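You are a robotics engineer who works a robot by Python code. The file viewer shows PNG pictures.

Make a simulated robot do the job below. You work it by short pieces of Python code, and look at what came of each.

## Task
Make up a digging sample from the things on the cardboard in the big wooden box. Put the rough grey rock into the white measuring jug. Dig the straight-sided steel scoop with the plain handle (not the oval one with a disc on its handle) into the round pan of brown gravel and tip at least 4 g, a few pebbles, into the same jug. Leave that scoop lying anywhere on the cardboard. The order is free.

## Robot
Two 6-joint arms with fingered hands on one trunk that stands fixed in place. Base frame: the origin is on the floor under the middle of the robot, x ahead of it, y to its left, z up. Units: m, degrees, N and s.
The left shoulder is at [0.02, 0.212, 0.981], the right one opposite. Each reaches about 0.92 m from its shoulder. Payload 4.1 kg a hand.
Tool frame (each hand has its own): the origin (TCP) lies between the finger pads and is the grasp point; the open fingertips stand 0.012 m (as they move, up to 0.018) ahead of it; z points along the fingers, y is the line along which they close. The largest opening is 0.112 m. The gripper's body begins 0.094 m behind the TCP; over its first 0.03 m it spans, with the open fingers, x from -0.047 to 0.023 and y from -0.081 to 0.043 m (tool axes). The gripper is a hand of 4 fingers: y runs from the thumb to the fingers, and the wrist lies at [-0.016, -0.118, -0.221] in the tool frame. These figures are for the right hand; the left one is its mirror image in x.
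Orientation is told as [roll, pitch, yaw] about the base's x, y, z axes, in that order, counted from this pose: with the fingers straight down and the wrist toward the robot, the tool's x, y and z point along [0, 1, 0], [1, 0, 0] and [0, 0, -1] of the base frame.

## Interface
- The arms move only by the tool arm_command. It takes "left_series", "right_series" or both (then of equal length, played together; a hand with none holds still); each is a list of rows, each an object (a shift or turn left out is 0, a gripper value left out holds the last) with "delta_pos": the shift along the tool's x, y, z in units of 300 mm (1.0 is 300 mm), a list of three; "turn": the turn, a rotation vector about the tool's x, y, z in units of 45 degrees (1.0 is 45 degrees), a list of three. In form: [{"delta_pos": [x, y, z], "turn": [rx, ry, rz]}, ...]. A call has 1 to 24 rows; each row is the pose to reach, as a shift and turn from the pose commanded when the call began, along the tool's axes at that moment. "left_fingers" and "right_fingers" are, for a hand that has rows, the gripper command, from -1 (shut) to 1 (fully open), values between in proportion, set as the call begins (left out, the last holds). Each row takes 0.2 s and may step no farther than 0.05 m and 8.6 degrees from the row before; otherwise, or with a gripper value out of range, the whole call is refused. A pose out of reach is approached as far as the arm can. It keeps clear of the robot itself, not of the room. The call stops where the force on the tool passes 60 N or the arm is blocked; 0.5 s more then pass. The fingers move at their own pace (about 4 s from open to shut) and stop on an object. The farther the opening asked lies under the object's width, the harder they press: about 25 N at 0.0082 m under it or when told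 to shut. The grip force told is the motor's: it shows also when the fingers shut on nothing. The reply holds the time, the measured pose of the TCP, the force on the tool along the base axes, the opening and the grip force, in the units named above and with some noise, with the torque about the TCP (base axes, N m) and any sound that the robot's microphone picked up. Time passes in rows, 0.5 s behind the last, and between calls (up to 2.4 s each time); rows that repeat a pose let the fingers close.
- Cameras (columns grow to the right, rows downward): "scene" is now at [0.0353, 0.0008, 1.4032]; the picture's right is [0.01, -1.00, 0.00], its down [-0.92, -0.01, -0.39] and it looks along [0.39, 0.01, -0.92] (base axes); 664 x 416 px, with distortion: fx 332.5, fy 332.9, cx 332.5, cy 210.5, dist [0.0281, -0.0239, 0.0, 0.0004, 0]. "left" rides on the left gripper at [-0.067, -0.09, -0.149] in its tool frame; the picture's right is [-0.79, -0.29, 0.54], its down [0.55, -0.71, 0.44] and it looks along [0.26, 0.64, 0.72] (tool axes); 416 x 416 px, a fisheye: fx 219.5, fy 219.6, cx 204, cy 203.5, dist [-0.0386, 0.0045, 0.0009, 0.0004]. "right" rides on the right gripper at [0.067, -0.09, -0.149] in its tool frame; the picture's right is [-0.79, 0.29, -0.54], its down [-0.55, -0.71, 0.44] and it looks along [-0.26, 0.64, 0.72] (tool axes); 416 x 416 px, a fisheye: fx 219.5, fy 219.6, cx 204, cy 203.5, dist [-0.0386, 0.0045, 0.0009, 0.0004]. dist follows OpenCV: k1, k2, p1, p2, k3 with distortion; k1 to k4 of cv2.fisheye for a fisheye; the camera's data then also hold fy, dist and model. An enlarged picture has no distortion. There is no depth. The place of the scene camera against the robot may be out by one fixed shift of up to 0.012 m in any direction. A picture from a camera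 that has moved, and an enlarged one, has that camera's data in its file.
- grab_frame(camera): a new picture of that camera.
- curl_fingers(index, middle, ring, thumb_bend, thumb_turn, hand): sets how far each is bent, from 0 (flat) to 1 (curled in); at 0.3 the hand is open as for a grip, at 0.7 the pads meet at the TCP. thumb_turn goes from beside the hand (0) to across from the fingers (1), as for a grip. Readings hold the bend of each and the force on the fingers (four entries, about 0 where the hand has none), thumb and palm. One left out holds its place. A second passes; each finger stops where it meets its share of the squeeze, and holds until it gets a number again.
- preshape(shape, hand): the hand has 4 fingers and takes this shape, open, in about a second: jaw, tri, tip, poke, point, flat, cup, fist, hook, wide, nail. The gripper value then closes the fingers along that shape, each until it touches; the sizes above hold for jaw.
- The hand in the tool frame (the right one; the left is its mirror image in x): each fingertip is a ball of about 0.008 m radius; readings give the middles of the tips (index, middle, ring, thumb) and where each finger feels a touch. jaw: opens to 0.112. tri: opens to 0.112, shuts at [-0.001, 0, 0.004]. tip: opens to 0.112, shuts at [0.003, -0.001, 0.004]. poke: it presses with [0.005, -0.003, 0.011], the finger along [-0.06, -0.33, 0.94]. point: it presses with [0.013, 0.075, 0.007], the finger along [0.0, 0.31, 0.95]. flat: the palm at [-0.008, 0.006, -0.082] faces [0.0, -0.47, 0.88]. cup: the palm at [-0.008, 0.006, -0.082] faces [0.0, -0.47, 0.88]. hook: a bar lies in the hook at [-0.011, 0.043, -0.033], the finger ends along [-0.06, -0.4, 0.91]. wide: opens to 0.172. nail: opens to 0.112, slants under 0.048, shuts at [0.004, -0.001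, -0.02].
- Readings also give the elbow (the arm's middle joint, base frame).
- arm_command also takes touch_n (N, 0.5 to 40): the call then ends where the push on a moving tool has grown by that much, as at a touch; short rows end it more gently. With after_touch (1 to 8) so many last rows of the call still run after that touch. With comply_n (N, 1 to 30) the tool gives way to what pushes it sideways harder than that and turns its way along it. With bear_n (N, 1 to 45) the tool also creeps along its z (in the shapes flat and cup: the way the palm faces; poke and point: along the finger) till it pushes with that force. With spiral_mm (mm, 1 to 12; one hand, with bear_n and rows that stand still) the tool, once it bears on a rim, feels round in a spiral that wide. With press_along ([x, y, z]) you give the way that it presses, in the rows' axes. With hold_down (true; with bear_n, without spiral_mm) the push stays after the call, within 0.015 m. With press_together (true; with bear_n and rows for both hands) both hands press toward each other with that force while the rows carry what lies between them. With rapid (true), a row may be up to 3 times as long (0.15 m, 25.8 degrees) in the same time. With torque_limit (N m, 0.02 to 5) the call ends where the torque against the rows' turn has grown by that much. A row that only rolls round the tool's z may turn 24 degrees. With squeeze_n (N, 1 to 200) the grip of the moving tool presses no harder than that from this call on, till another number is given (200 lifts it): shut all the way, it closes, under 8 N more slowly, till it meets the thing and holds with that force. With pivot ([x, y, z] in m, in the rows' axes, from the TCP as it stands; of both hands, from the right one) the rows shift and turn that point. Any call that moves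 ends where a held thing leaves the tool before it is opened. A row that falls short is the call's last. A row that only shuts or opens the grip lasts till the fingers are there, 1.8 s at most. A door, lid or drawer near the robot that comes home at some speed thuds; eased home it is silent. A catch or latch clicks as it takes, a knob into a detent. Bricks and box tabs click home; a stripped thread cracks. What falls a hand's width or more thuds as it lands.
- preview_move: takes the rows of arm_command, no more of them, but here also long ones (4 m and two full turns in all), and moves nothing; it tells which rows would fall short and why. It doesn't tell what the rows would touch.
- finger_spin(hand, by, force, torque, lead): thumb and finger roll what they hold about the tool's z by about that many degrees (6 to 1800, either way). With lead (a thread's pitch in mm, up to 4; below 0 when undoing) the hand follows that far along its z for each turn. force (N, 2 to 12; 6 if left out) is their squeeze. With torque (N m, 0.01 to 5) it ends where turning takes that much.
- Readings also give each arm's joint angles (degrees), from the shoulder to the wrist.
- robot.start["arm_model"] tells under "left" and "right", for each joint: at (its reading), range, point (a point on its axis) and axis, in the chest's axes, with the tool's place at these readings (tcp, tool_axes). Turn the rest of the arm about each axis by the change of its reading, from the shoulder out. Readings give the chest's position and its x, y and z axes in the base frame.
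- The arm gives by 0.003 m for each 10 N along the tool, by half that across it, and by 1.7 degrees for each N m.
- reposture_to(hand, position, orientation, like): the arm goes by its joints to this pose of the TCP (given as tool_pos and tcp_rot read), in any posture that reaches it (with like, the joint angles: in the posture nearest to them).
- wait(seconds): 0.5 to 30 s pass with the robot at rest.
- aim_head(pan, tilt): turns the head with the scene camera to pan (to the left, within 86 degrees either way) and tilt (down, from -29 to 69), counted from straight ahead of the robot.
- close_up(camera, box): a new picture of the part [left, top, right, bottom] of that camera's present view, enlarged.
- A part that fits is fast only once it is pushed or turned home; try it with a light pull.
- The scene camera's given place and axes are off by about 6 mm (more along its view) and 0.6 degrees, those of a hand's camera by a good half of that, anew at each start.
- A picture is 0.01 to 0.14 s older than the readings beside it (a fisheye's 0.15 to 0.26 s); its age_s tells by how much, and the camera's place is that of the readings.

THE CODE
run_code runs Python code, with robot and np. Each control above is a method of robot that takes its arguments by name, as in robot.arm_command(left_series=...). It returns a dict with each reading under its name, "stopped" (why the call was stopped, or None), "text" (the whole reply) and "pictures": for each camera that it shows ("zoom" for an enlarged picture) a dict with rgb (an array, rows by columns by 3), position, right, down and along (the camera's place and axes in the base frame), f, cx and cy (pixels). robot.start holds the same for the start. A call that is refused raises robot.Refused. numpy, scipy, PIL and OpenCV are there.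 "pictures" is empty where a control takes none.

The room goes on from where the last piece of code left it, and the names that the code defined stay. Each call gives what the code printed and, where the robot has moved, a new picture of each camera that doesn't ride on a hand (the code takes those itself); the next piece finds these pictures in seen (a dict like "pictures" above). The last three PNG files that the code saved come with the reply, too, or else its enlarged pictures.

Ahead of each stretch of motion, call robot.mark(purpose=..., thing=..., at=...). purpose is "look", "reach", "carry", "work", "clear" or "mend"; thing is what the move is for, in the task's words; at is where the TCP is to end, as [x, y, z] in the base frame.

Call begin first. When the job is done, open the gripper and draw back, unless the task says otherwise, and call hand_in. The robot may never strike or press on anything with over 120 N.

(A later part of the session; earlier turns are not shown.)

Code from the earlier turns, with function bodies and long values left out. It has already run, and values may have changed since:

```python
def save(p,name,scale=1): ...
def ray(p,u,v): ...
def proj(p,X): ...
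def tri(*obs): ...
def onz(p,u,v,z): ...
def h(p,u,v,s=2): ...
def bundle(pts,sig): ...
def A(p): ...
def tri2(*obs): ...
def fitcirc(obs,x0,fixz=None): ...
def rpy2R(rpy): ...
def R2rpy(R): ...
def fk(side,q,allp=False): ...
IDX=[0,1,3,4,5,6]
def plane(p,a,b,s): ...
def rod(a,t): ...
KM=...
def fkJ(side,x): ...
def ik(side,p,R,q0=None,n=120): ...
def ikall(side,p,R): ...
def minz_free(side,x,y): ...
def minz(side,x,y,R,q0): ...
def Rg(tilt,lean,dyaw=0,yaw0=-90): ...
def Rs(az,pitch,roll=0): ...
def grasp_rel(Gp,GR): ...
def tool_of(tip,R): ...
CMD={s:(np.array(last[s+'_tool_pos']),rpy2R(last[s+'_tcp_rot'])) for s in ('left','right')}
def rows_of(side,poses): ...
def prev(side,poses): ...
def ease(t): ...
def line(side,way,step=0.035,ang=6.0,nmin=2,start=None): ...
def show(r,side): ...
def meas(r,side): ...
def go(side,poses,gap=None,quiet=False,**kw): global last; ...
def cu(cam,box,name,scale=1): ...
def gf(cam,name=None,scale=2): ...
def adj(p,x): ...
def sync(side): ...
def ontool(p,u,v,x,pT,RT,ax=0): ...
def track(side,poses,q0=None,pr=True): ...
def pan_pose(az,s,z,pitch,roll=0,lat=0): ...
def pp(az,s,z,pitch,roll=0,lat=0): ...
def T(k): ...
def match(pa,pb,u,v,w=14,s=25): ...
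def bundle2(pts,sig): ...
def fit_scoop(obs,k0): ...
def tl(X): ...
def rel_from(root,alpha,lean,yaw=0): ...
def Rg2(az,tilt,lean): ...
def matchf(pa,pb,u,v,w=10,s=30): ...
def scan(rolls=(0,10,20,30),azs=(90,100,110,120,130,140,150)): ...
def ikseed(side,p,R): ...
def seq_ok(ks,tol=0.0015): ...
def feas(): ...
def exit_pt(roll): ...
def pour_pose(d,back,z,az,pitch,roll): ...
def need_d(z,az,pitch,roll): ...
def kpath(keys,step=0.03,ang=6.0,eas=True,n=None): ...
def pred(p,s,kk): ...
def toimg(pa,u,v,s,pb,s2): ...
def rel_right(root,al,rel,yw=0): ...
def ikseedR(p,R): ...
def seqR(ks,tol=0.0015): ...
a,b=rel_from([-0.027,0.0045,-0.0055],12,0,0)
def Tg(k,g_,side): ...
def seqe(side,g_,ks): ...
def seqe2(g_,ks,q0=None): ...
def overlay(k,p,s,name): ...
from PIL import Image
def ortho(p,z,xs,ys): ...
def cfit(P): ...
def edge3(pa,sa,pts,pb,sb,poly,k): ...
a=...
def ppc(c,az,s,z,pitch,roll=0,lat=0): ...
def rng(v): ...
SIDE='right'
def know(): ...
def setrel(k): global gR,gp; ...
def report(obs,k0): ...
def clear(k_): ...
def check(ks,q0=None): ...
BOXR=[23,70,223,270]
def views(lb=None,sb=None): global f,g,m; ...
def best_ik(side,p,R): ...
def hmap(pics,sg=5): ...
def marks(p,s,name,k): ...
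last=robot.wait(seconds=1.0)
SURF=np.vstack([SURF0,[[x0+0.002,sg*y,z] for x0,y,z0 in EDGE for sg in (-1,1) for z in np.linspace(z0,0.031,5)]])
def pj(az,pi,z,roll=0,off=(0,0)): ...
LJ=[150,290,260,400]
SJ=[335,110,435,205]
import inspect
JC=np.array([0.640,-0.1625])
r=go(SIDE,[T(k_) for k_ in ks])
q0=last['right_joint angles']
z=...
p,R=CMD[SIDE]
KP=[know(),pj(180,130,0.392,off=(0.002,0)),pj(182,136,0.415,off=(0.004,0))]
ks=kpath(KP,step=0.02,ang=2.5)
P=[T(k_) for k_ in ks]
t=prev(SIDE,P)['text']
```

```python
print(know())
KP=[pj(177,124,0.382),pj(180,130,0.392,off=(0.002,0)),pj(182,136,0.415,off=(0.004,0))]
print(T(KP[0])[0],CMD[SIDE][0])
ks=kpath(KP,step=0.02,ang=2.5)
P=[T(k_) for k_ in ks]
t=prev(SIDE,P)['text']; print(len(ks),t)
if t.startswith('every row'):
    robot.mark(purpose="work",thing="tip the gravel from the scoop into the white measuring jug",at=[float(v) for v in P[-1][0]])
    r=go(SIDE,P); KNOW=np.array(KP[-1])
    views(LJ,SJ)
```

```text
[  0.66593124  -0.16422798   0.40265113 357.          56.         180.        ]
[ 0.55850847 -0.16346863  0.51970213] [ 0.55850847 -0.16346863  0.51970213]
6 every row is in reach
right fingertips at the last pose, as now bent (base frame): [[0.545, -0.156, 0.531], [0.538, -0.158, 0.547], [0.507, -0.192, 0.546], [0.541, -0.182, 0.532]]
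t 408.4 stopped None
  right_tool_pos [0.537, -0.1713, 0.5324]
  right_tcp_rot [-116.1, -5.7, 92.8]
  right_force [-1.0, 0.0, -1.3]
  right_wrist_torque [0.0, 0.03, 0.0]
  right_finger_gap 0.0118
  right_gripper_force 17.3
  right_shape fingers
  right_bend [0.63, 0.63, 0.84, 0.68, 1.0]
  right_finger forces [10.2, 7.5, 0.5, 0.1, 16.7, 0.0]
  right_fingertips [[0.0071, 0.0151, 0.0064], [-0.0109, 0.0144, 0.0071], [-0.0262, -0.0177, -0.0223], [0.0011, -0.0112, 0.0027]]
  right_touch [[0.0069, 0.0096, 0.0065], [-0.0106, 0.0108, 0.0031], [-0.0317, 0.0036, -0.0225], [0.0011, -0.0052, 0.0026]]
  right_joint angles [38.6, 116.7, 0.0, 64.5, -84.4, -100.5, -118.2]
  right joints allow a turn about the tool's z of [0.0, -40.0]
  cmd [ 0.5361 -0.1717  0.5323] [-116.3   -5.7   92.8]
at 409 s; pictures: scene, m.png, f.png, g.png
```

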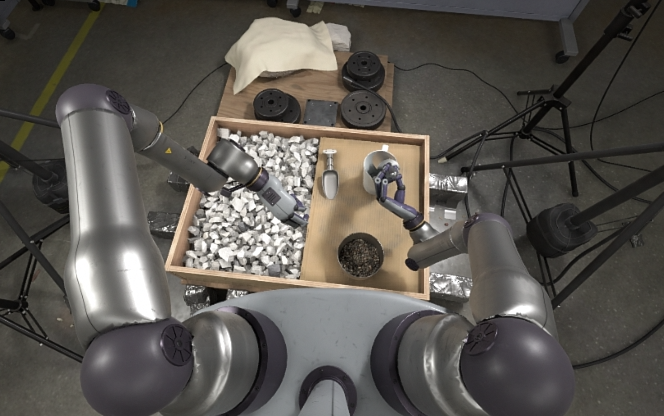

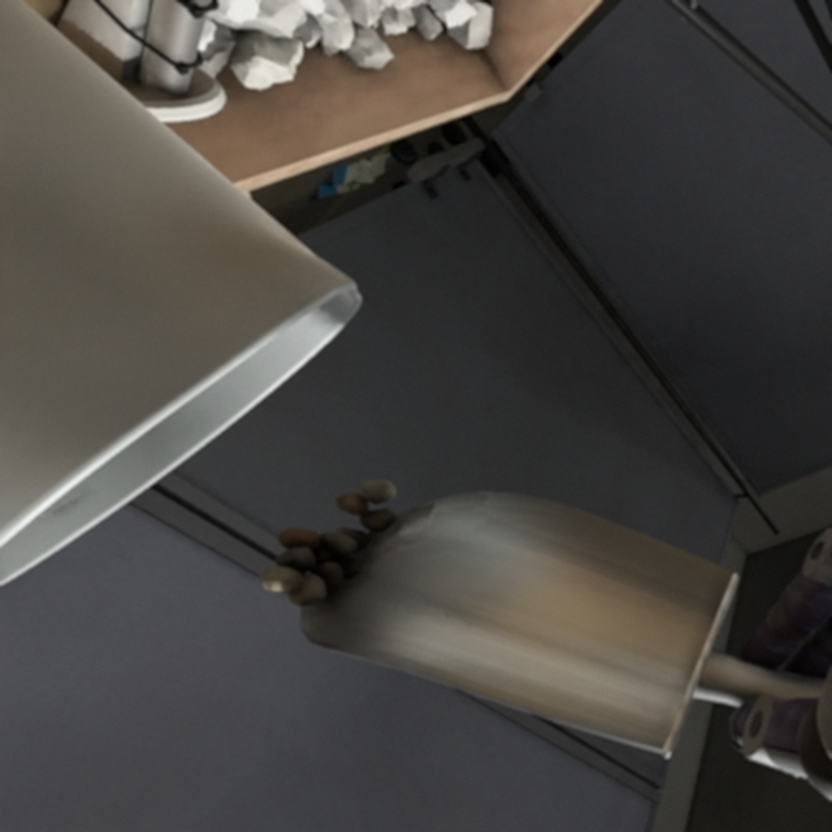

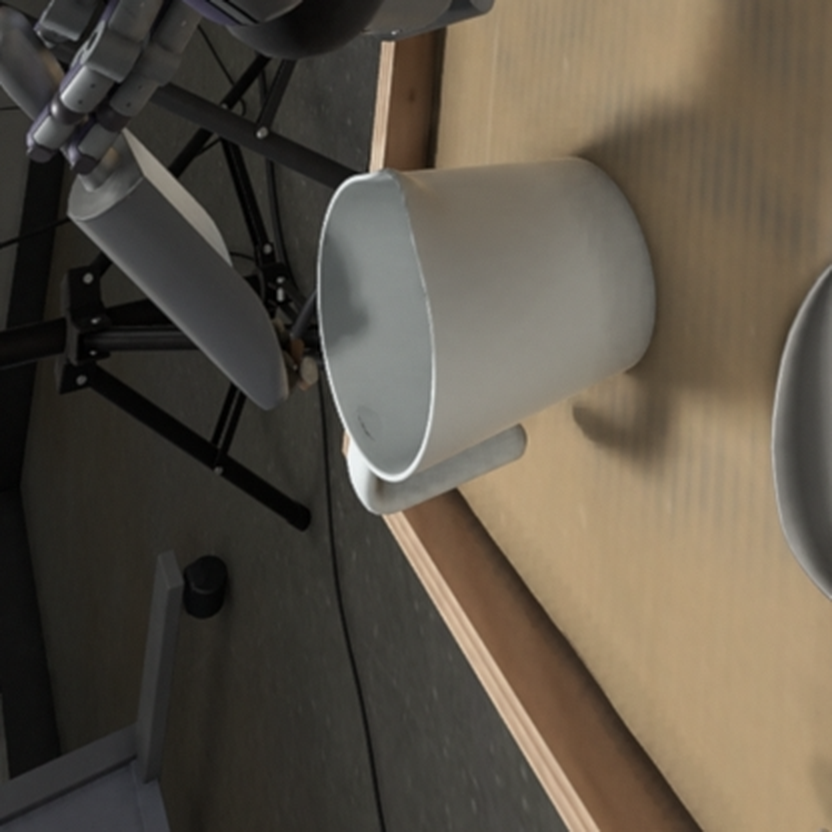

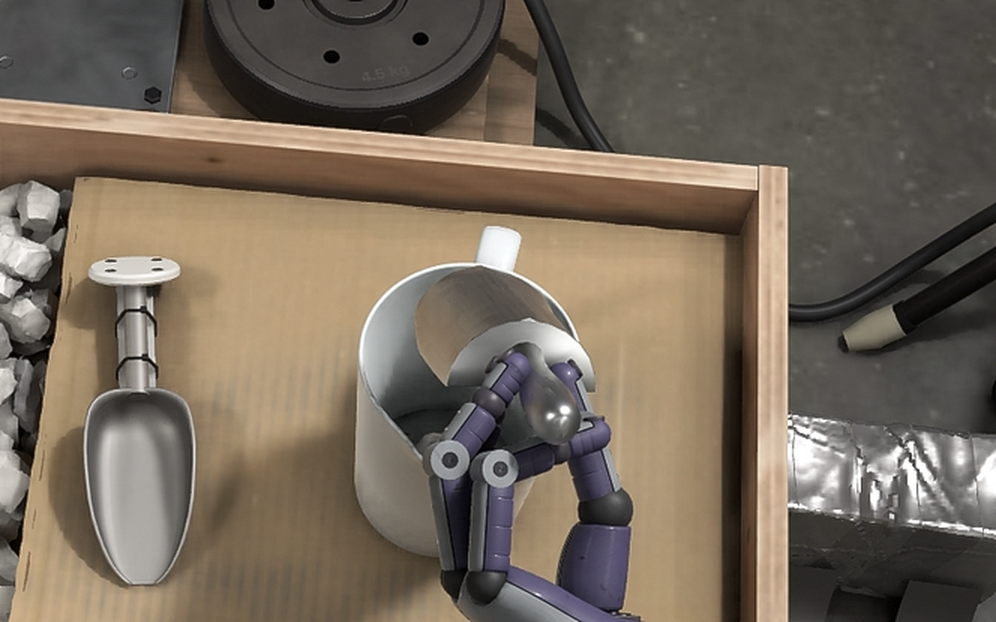

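```python
print(BOXR)
m=cu('right',BOXR,'m.png',2)
bx=BOXR; 
def sub(b,u0,v0,u1,v1,W=832): return [int(b[0]+(b[2]-b[0])*u0/W),int(b[1]+(b[3]-b[1])*v0/W),int(b[0]+(b[2]-b[0])*u1/W),int(b[1]+(b[3]-b[1])*v1/W)]
m2=cu('right',sub(BOXR,200,400,500,700),'m2.png',2)
f2=cu('left',sub(LJ,150,200,450,500),'f2.png',2)
```

```text
[23, 70, 223, 270]
at 412 s; pictures: m.png, m2.png, f2.png
```

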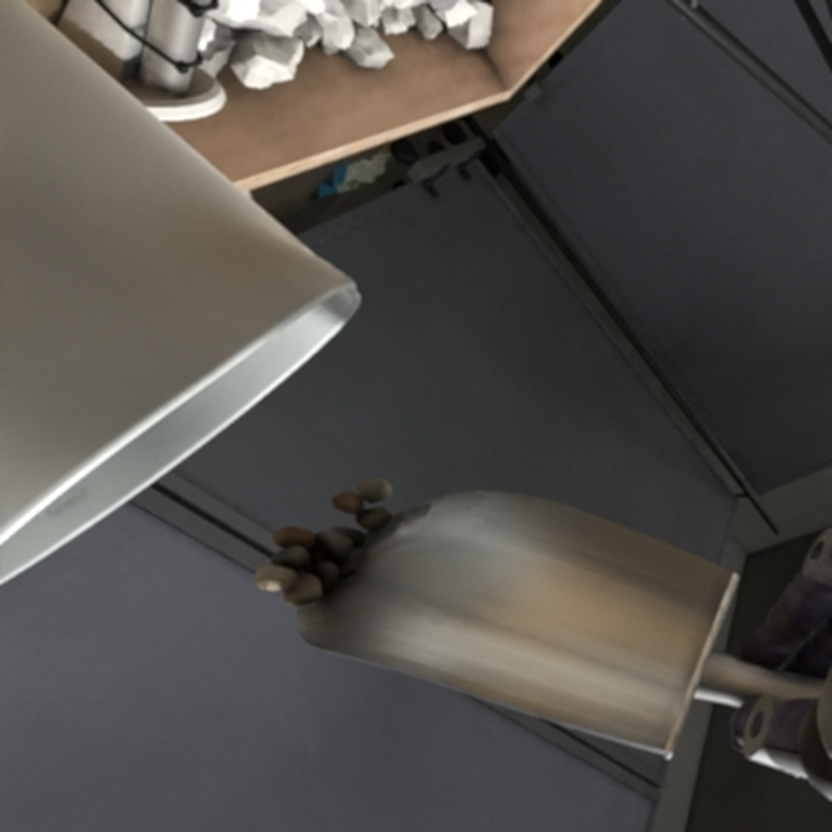

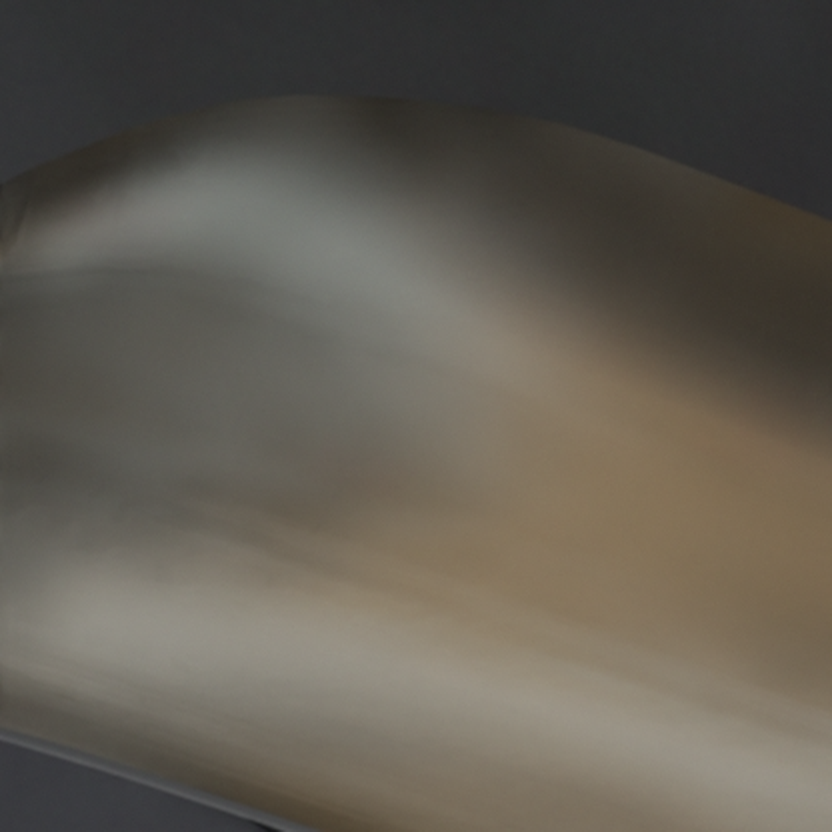

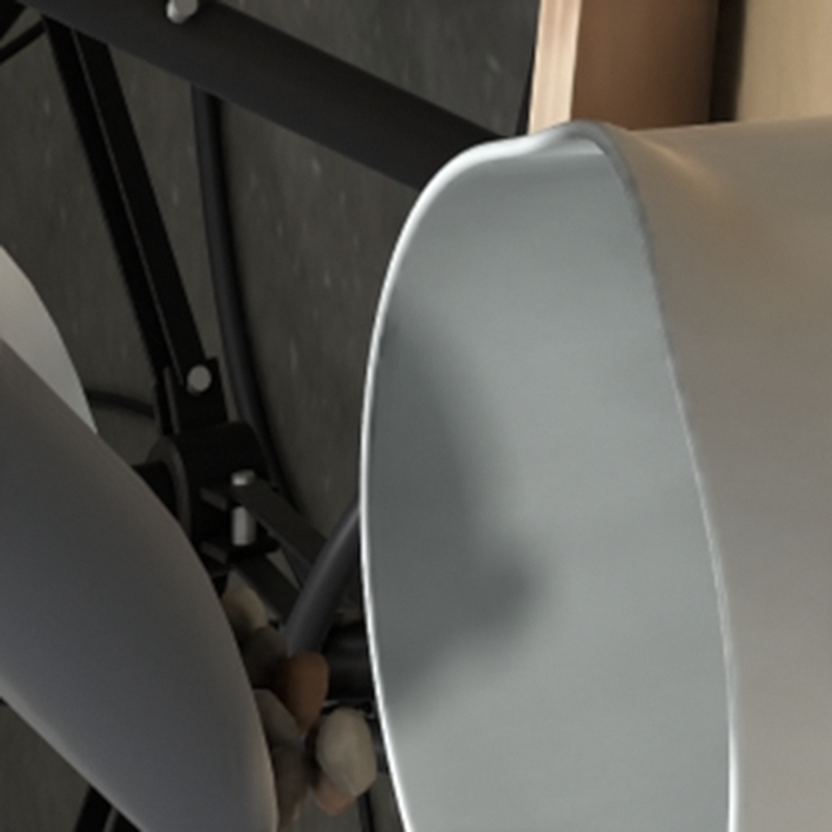

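```python
p0,Rr=CMD[SIDE]
offs=[(-0.012,0,0.004),(0.018,0,0.006),(-0.012,0,0.004),(0.018,0,0.006),(0,0,0.0)]
P=[(p0+np.array(o_),Rr) for o_ in offs]
t=prev(SIDE,P)['text']; print(t)
if t.startswith('every row'):
    robot.mark(purpose="work",thing="shake the last gravel from the scoop into the white measuring jug",at=[float(v) for v in P[-1][0]])
    r=go(SIDE,P)
    views(LJ,SJ)
```

```text
every row is in reach
right fingertips at the last pose, as now bent (base frame): [[0.545, -0.156, 0.531], [0.538, -0.158, 0.547], [0.507, -0.192, 0.546], [0.541, -0.182, 0.532]]
t 416.3 stopped None
  right_tool_pos [0.5385, -0.1715, 0.5323]
  right_tcp_rot [-116.1, -5.7, 92.7]
  right_force [-0.1, 0.2, -1.6]
  right_wrist_torque [0.01, 0.06, -0.01]
  right_finger_gap 0.0118
  right_gripper_force 16.9
  right_shape fingers
  right_bend [0.63, 0.63, 0.84, 0.68, 1.0]
  right_finger forces [10.0, 7.2, 0.1, 0.0, 16.5, 0.0]
  right_fingertips [[0.0071, 0.0151, 0.0064], [-0.0109, 0.0144, 0.0071], [-0.0277, -0.0172, -0.0227], [0.0011, -0.0112, 0.0027]]
  right_touch [[0.0075, 0.0098, 0.0062], [-0.0106, 0.0126, 0.0037], None, [-0.0001, -0.0043, 0.0024]]
  right_joint angles [38.4, 116.6, 0.0, 64.4, -84.1, -100.5, -118.1]
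  right joints allow a turn about the tool's z of [0.0, -40.0]
  cmd [ 0.5361 -0.1717  0.5323] [-116.3   -5.7   92.8]
at 417 s; pictures: scene, m.png, f.png, g.png
```

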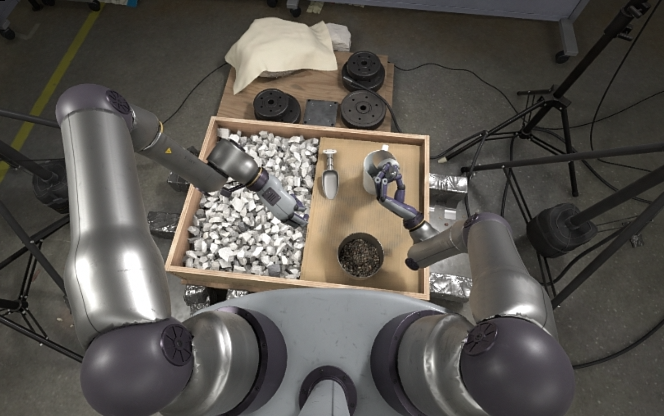

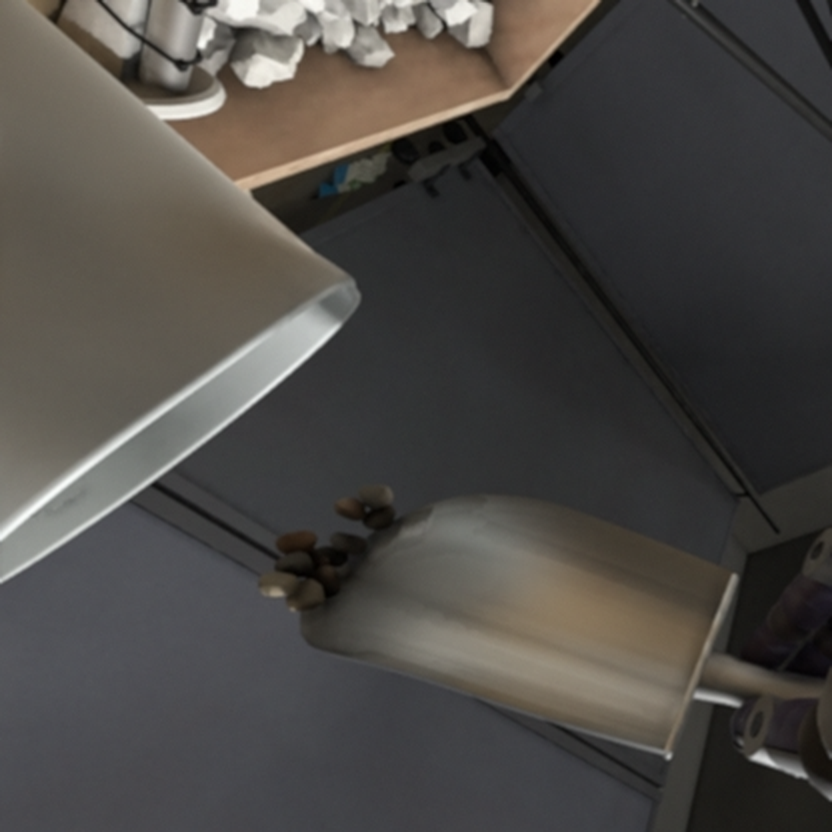

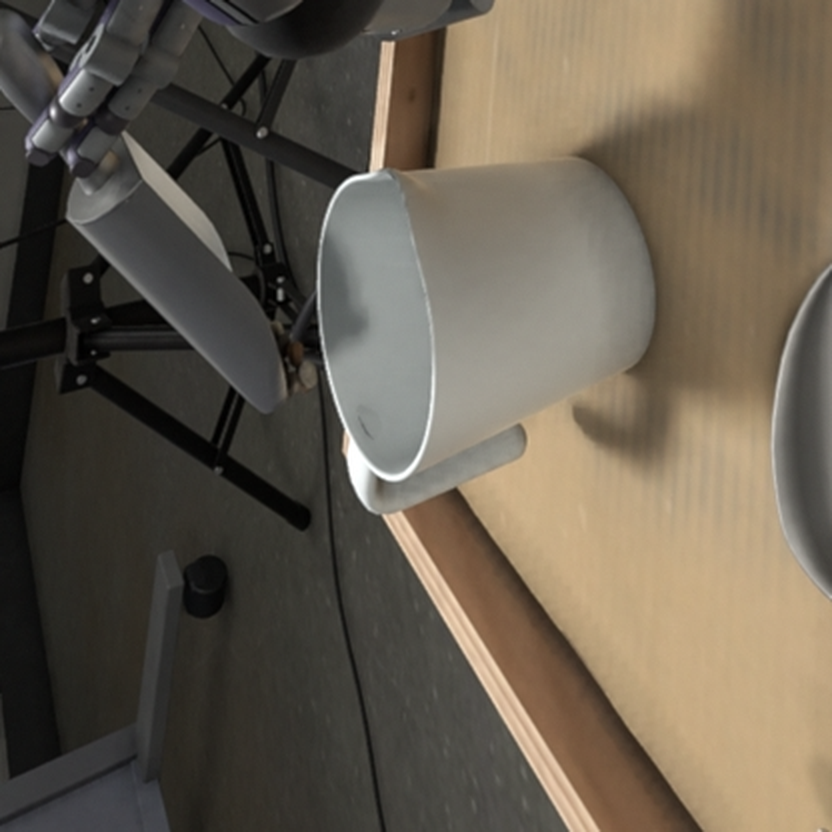

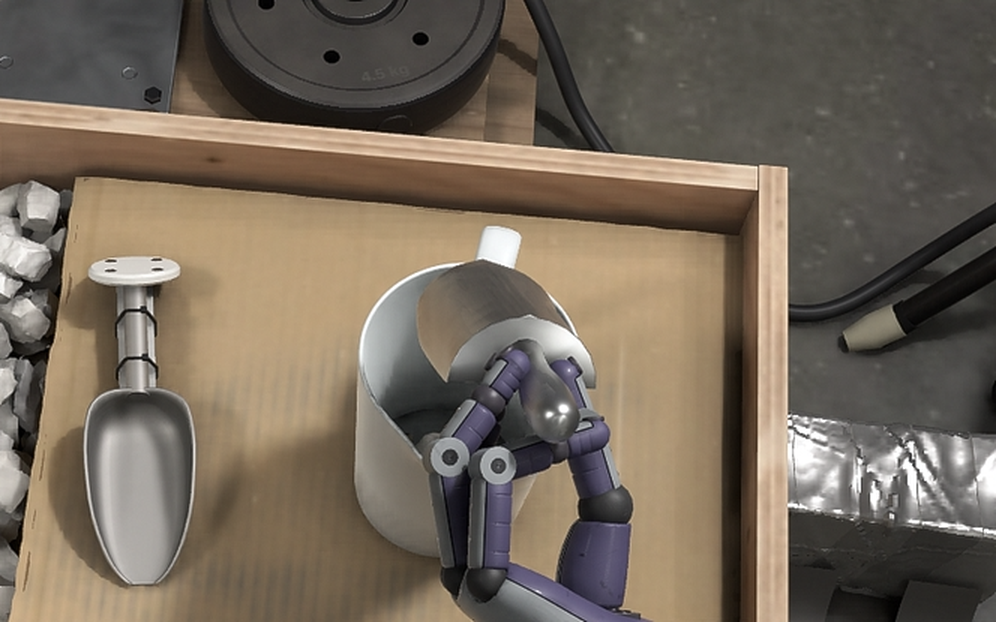

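```python
for az in (60,75,90,105,120):
  for (tx,ty) in ((0.49,-0.15),(0.46,-0.20),(0.50,-0.20)):
    k_=np.array([0,0,0.2435,az,4,0.]); p,R=T(k_); k_[:2]=np.array([tx,ty])-p[:2]; p,R=T(k_)
    q,e=ik(SIDE,p,R,[0,110,0,70,-120,-30,60],60)
    q2,e2=ikseed(SIDE,p,R)
    print(az,k_[:3].round(3),p.round(3),R2rpy(R).round(0),q[IDX],e,'|',q2[IDX],e2)
m=cu('right',BOXR,'m.png',2)
```

```text
60 [ 0.572 -0.018  0.244] [ 0.49  -0.15   0.278] [ 16.   3. -35.] [  9.2 116.9  56.6  29.2 -39.4  -5.8] 0.0 | [  9.2 117.   56.5  29.2 -39.4  -5.8] 0.0
60 [ 0.542 -0.068  0.244] [ 0.46  -0.2    0.278] [ 16.   3. -35.] [ 17.1 113.4  67.   17.9 -45.6  -1.1] 0.0 | [ 17.1 113.4  67.   17.9 -45.6  -1.2] 0.0
60 [ 0.582 -0.068  0.244] [ 0.5   -0.2    0.278] [ 16.   3. -35.] [ 15.6 114.4  56.7  23.2 -36.9  -6.3] 0.0 | [ 15.6 114.4  56.7  23.2 -36.9  -6.3] 0.0
75 [ 0.535 -0.002  0.244] [ 0.49  -0.15   0.278] [ 16.   3. -20.] [ 13.  114.9  60.6  11.8 -36.4  -6.4] 0.0 | [ 13.  114.9  60.6  11.8 -36.4  -6.4] 0.0
75 [ 0.505 -0.052  0.244] [ 0.46  -0.2    0.278] [ 16.   3. -20.] [ 21.2 111.3  69.8   2.4 -41.9  -4.9] 0.0 | [ 21.2 111.3  69.8   2.4 -41.9  -5. ] 0.0
75 [ 0.545 -0.052  0.244] [ 0.5   -0.2    0.278] [ 16.   3. -20.] [ 19.2 112.6  59.9   5.4 -33.2  -6.1] 0.0 | [ 19.1 112.6  59.9   5.4 -33.2  -6.1] 0.0
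90 [0.495 0.005 0.244] [ 0.49  -0.15   0.278] [16.  3. -5.] [ 16.6 113.3  62.2  -5.6 -31.4  -6.8] 0.0 | [ 16.6 113.3  62.2  -5.6 -31.4  -6.8] 0.0
90 [ 0.465 -0.045  0.244] [ 0.46  -0.2    0.278] [16.  3. -5.] [ 24.8 109.6  70.4 -13.2 -35.8  -7.5] 0.0 | [ 24.8 109.6  70.4 -13.2 -35.8  -7.5] 0.0
90 [ 0.505 -0.045  0.244] [ 0.5   -0.2    0.278] [16.  3. -5.] [ 22.5 111.3  60.7 -13.7 -28.   -4.3] 0.0 | [ 22.5 111.3  60.7 -13.7 -28.   -4.3] 0.0
105 [0.455 0.001 0.244] [ 0.49  -0.15   0.278] [16.  3. 10.] [ 19.9 112.4  61.7 -26.3 -25.3  -3.2] 0.0 | [ 19.9 112.4  61.7 -26.3 -25.3  -3.2] 0.0
105 [ 0.425 -0.049  0.244] [ 0.46  -0.2    0.278] [16.  3. 10.] [ 27.7 108.6  69.  -31.8 -28.7  -5.9] 0.0 | [ 27.7 108.6  69.  -31.8 -28.7  -5.9] 0.0
105 [ 0.465 -0.049  0.244] [ 0.5   -0.2    0.278] [16.  3. 10.] [ 25.9 110.9  59.4 -38.4 -22.6   3.5] 0.0 | [ 25.9 110.9  59.4 -38.4 -22.6   3.5] 0.0
120 [ 0.417 -0.013  0.244] [ 0.49  -0.15   0.278] [16.  3. 25.] [ 23.7 112.5  59.1 -56.3 -20.1   9.9] 0.0 | [ 23.7 112.5  59.1 -56.3 -20.1   9.8] 0.0
120 [ 0.387 -0.063  0.244] [ 0.46  -0.2    0.278] [16.  3. 25.] [ 30.9 108.6  65.9 -58.4 -22.4   4.4] 0.0 | [ 30.9 108.6  65.9 -58.4 -22.4   4.4] 0.0
120 [ 0.427 -0.063  0.244] [ 0.5   -0.2    0.278] [16.  3. 25.] [ 30.8 112.1  54.3 -78.1 -19.3  25.5] 0.0 | [ 30.8 112.1  54.3 -78.1 -19.3  25.5] 0.0
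at 420 s; pictures: m.png
```

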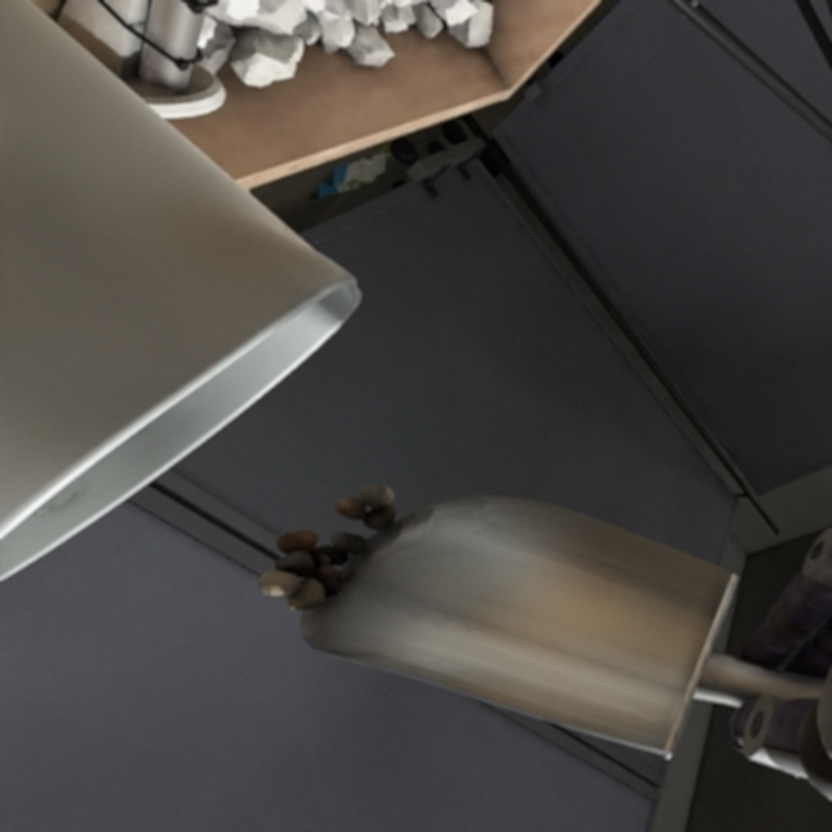

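```python
KP=[KNOW,pj(178,120,0.412),pj(168,95,0.415),pj(157,72,0.422),pj(146,52,0.432)]
ks=kpath(KP,step=0.03,ang=5)
o=track(SIDE,[T(k_) for k_ in ks],pr=False)
ok=True
for k_,(q,e) in zip(ks,o):
    R=Rs(*k_[3:]); X=k_[:3]+SURF@R.T; rr=np.hypot(*(X[:,:2]-JC).T)
    d=np.hypot(rr-0.058,np.maximum(X[:,2]-0.389,0)).min(); p,RT=T(k_)
    print(np.array(k_).round(3),q[IDX],e,round(d,4),round(X[:,2].min(),3),(p+RT@np.array([0.067,-0.09,-0.149])).round(3))
    ok&=(e<0.001)&(q[5]<-8)&(d>0.015)
P=[T(k_) for k_ in ks]
t=prev(SIDE,P)['text']; print(len(ks),ok,t)
if ok and t.startswith('every row'):
    robot.mark(purpose="carry",thing="the straight-sided steel scoop, turned back over the jug",at=[float(v) for v in P[-1][0]])
    r=go(SIDE,P); KNOW=np.array(KP[-1])
    views(LJ,SJ)
```

```text
[  0.665  -0.163   0.438 181.438 133.266   0.   ] [  37.5  114.    70.   -82.   -99.3 -119.4] 0.0 0.0437 0.414 [ 0.434 -0.252  0.407]
[  0.666  -0.163   0.436 180.672 129.88    0.   ] [  35.8  110.7   76.3  -78.4  -98.  -120.4] 0.0 0.0434 0.413 [ 0.432 -0.249  0.419]
[  0.666  -0.163   0.434 179.684 125.935   0.   ] [  33.5  107.4   82.4  -73.7  -96.8 -120.7] 0.0 0.0432 0.413 [ 0.43  -0.245  0.433]
[  0.667  -0.164   0.432 178.456 121.53    0.   ] [  30.6  104.    87.9  -67.8  -95.7 -120. ] 0.0 0.0432 0.412 [ 0.43  -0.241  0.449]
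[  0.668  -0.164   0.43  176.956 116.76    0.   ] [  27.1  100.8   92.6  -60.9  -94.5 -118.2] 0.0 0.0435 0.412 [ 0.431 -0.235  0.466]
[  0.669  -0.165   0.427 175.112 111.704   0.   ] [  23.3   97.6   96.2  -53.2  -93.  -115.1] 0.0 0.044 0.412 [ 0.434 -0.229  0.484]
[  0.671  -0.167   0.425 172.978 106.436   0.   ] [  19.2   94.6   98.6  -45.2  -90.5 -111. ] 0.0 0.0417 0.413 [ 0.439 -0.222  0.503]
[  0.672  -0.168   0.424 170.645 101.022   0.   ] [  15.5   91.7   99.7  -37.6  -86.7 -106.1] 0.0 0.0395 0.414 [ 0.447 -0.215  0.522]
[  0.672  -0.169   0.422 168.23   95.527   0.   ] [  12.2   88.9   99.6  -30.8  -81.4 -101. ] 0.0 0.0379 0.415 [ 0.456 -0.209  0.54 ]
[  0.672  -0.171   0.42  165.775  90.021   0.   ] [  9.6  86.5  98.5 -25.2 -75.  -96.1] 0.0 0.0367 0.416 [ 0.466 -0.204  0.558]
[  0.672  -0.172   0.418 163.239  84.587   0.   ] [  7.6  84.4  96.4 -20.5 -67.7 -91.6] 0.0 0.0357 0.415 [ 0.478 -0.201  0.574]
[  0.672  -0.173   0.417 160.674  79.298   0.   ] [  6.2  82.8  93.3 -16.8 -59.8 -87.4] 0.0 0.0351 0.413 [ 0.49  -0.198  0.588]
[  0.671  -0.175   0.416 158.134  74.224   0.   ] [  5.4  81.7  89.7 -13.9 -51.8 -83.7] 0.0 0.0349 0.412 [ 0.504 -0.197  0.601]
[  0.67   -0.175   0.416 155.671  69.433   0.   ] [  4.9  81.   85.6 -11.7 -44.  -80.3] 0.0 0.0353 0.412 [ 0.517 -0.197  0.612]
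[  0.669  -0.176   0.416 153.313  64.993   0.   ] [  4.8  80.8  81.3 -10.1 -36.6 -77.1] 0.0 0.036 0.413 [ 0.529 -0.199  0.622]
[  0.668  -0.177   0.416 151.111  60.967   0.   ] [  4.9  81.   77.   -9.  -29.9 -74.2] 0.0 0.0367 0.413 [ 0.54  -0.201  0.629]
[  0.667  -0.177   0.416 149.122  57.418   0.   ] [  5.2  81.4  73.   -8.4 -24.1 -71.5] 0.0 0.0375 0.413 [ 0.549 -0.204  0.635]
[  0.666  -0.178   0.416 147.4    54.408   0.   ] [  5.6  82.   69.4  -8.4 -19.2 -68.7] 0.0 0.0382 0.413 [ 0.557 -0.207  0.639]
[  0.665  -0.178   0.416 146.     52.      0.   ] [  6.   82.6  66.4  -8.9 -15.4 -66.1] 0.0 0.0388 0.413 [ 0.563 -0.21   0.642]
19 True every row is in reach
right fingertips at the last pose, as now bent (base frame): [[0.736, -0.212, 0.546], [0.748, -0.222, 0.555], [0.725, -0.246, 0.588], [0.722, -0.234, 0.551]]
t 426.3 stopped None
  right_tool_pos [0.7276, -0.225, 0.5541]
  right_tcp_rot [-32.1, -1.2, 50.3]
  right_force [0.1, -0.3, -0.5]
  right_wrist_torque [-0.01, -0.04, -0.01]
  right_finger_gap 0.0118
  right_gripper_force 18.0
  right_shape fingers
  right_bend [0.63, 0.63, 0.84, 0.68, 1.0]
  right_finger forces [9.7, 8.1, 2.5, 0.0, 15.7, 0.0]
  right_fingertips [[0.0071, 0.0151, 0.0064], [-0.0102, 0.0161, 0.0077], [-0.027, -0.0167, -0.0222], [0.0011, -0.0112, 0.0027]]
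  right_touch [[0.0069, 0.0096, 0.0058], [-0.011, 0.0123, 0.0038], [-0.0322, 0.0048, -0.0214], [0.0003, -0.0047, 0.0029]]
  right_joint angles [5.9, 82.6, 0.0, 66.1, -8.6, -15.0, -66.1]
  right joints allow a turn about the tool's z of [110.0, -10.0]
  cmd [ 0.7269 -0.2258  0.5543] [-32.2  -1.4  50.4]
at 427 s; pictures: scene, m.png, f.png, g.png
```

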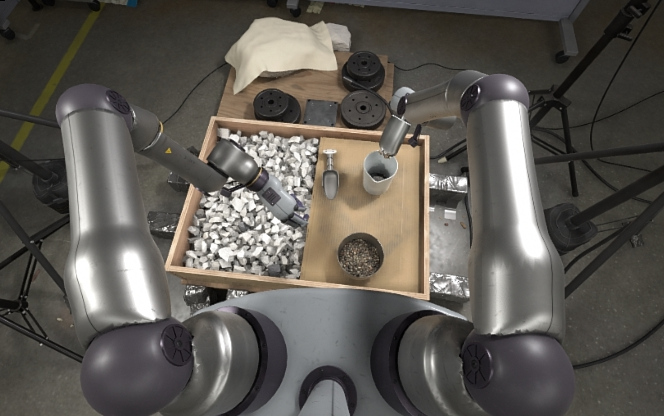

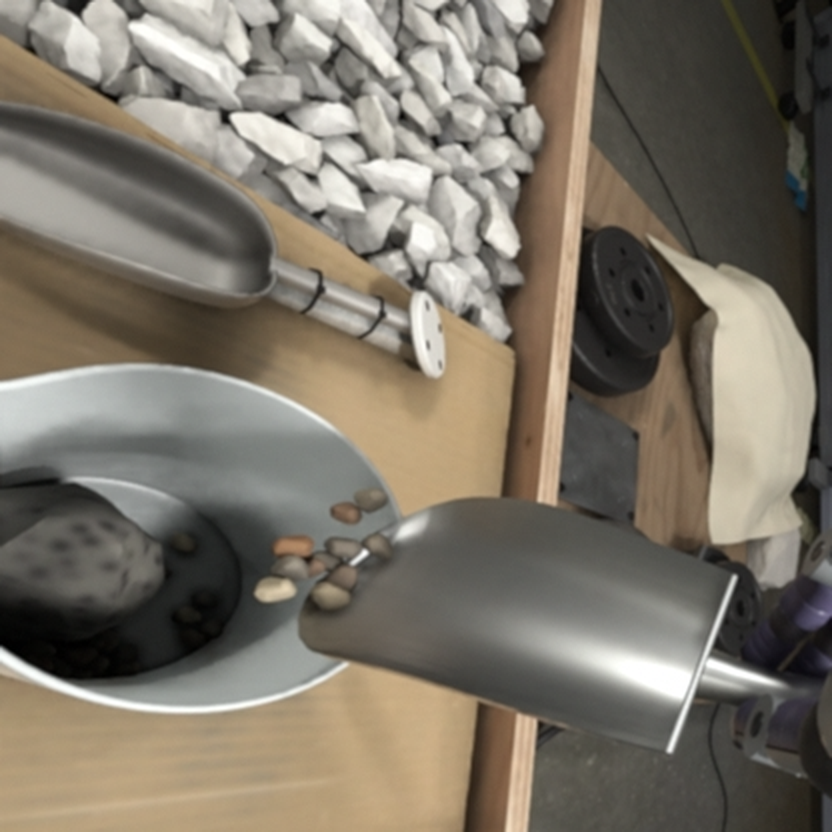

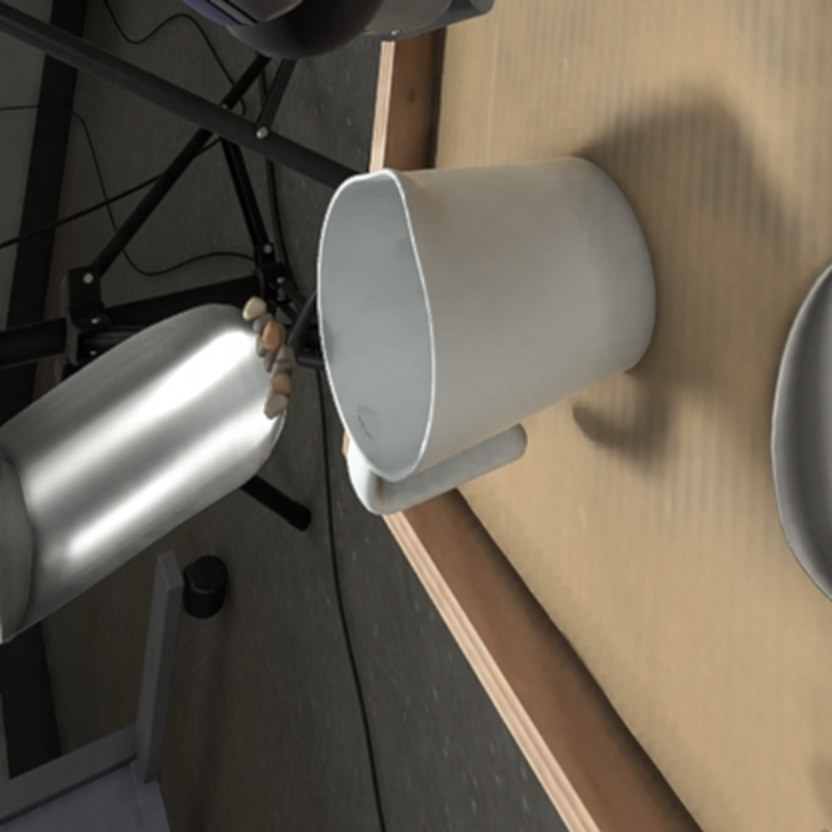

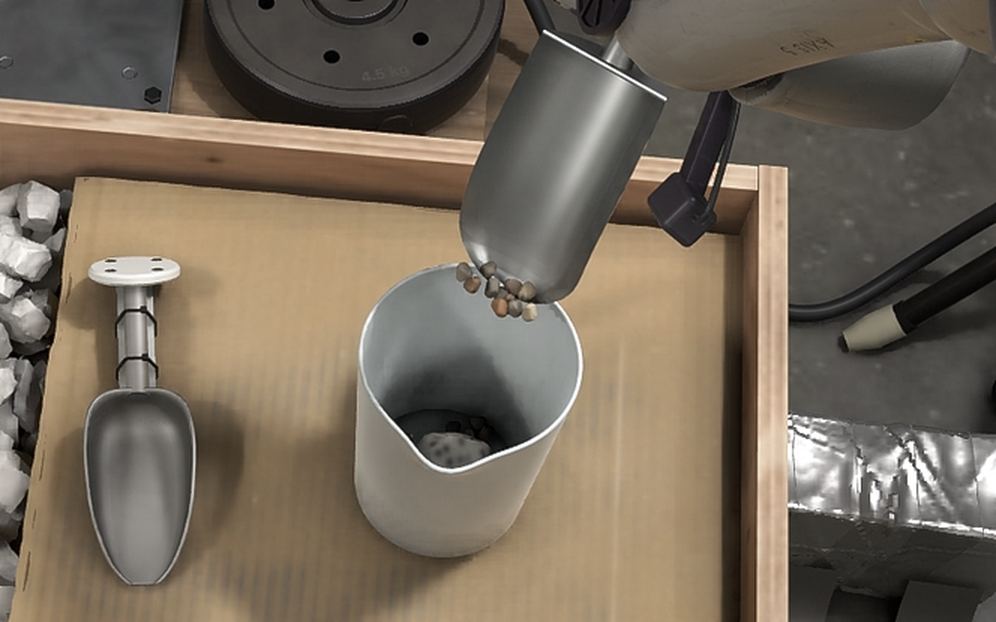

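```python
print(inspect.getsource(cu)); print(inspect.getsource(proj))
fr=gf('right','fr.png')
uv=proj(fr,np.array([0.640,-0.1625,0.25])); print(uv)
u,v=np.array(uv).ravel()[:2]
bx=[int(u-34),int(v-34),int(u+34),int(v+34)]
acc=[]
for i in range(4):
    z=robot.close_up(camera='right',box=bx)['pictures']['zoom']; acc.append(z['rgb'].astype(float))
a=np.mean(acc,0)/255
from PIL import Image
b=np.clip(a*2.2,0,1)**0.6
Image.fromarray((b*255).astype(np.uint8)).resize((1040,1040),Image.BICUBIC).save('j.png'); zj=z
print(z['f'],z['position'])
```

```text
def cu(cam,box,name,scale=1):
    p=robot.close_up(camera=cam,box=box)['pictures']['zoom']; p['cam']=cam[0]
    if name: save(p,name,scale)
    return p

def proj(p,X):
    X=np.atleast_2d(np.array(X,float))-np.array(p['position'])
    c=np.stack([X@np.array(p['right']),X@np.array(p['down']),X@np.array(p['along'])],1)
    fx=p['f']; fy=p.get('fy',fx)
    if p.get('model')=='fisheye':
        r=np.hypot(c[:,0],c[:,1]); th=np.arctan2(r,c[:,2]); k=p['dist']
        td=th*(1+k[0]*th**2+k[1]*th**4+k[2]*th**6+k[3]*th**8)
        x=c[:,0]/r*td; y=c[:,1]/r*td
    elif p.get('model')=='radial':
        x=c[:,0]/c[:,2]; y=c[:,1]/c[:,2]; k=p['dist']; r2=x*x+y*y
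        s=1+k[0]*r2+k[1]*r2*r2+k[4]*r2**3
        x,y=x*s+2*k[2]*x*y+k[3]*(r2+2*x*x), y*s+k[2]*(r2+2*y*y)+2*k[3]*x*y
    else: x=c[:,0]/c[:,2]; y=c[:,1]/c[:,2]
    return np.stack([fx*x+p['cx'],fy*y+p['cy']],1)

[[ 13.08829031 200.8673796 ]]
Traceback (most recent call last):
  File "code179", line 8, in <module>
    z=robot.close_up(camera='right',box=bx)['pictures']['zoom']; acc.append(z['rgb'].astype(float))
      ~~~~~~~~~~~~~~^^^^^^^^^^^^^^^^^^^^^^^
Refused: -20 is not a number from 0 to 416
at 430 s; pictures: fr.png
```

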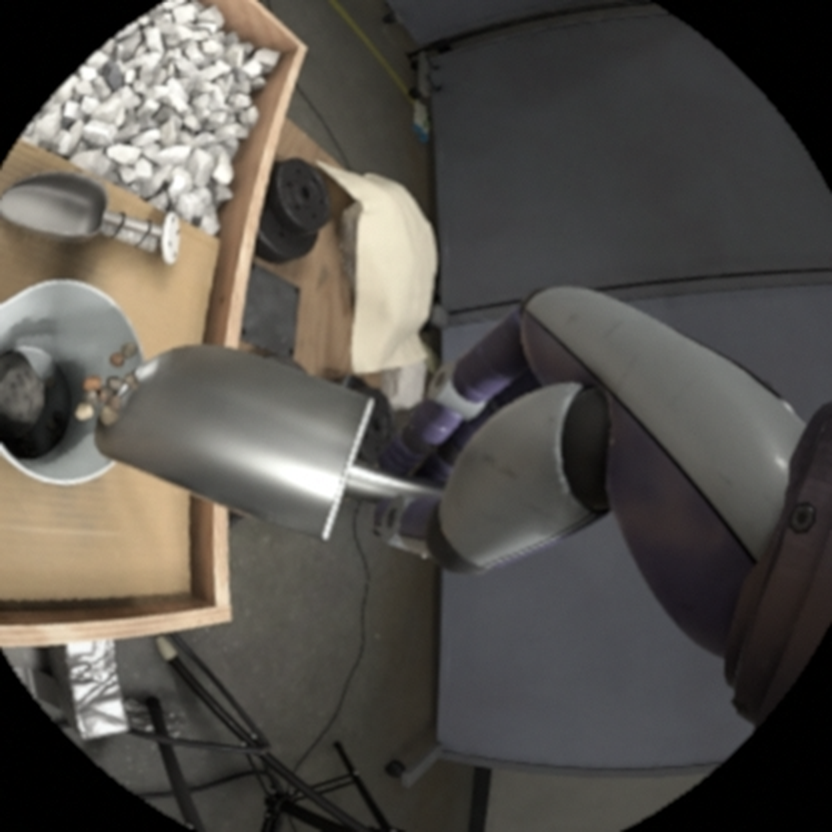

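```python
bx=[0,172,60,232]
acc=[]
for i in range(4):
    z=robot.close_up(camera='right',box=bx)['pictures']['zoom']; acc.append(z['rgb'].astype(float))
a=np.mean(acc,0)/255
from PIL import Image
b=np.clip(a*1.6,0,1)**0.55
Image.fromarray((b*255).astype(np.uint8)).resize((1040,1040),Image.BICUBIC).save('j.png'); zj=z
print(z['f'],z['position'],a.shape)
acc=[]
for i in range(4):
    z=robot.close_up(camera='scene',box=[362,160,402,185])['pictures']['zoom']; acc.append(z['rgb'].astype(float))
a=np.mean(acc,0)/255
b=np.clip(a*1.6,0,1)**0.55
Image.fromarray((b*255).astype(np.uint8)).resize((996,624),Image.BICUBIC).save('j2.png')
g=cu('scene',[290,125,440,305],'g.png',2)
```

```text
632.8 [ 0.5642 -0.2095  0.6431] (416, 416, 3)
at 433 s; pictures: j.png, j2.png, g.png
```

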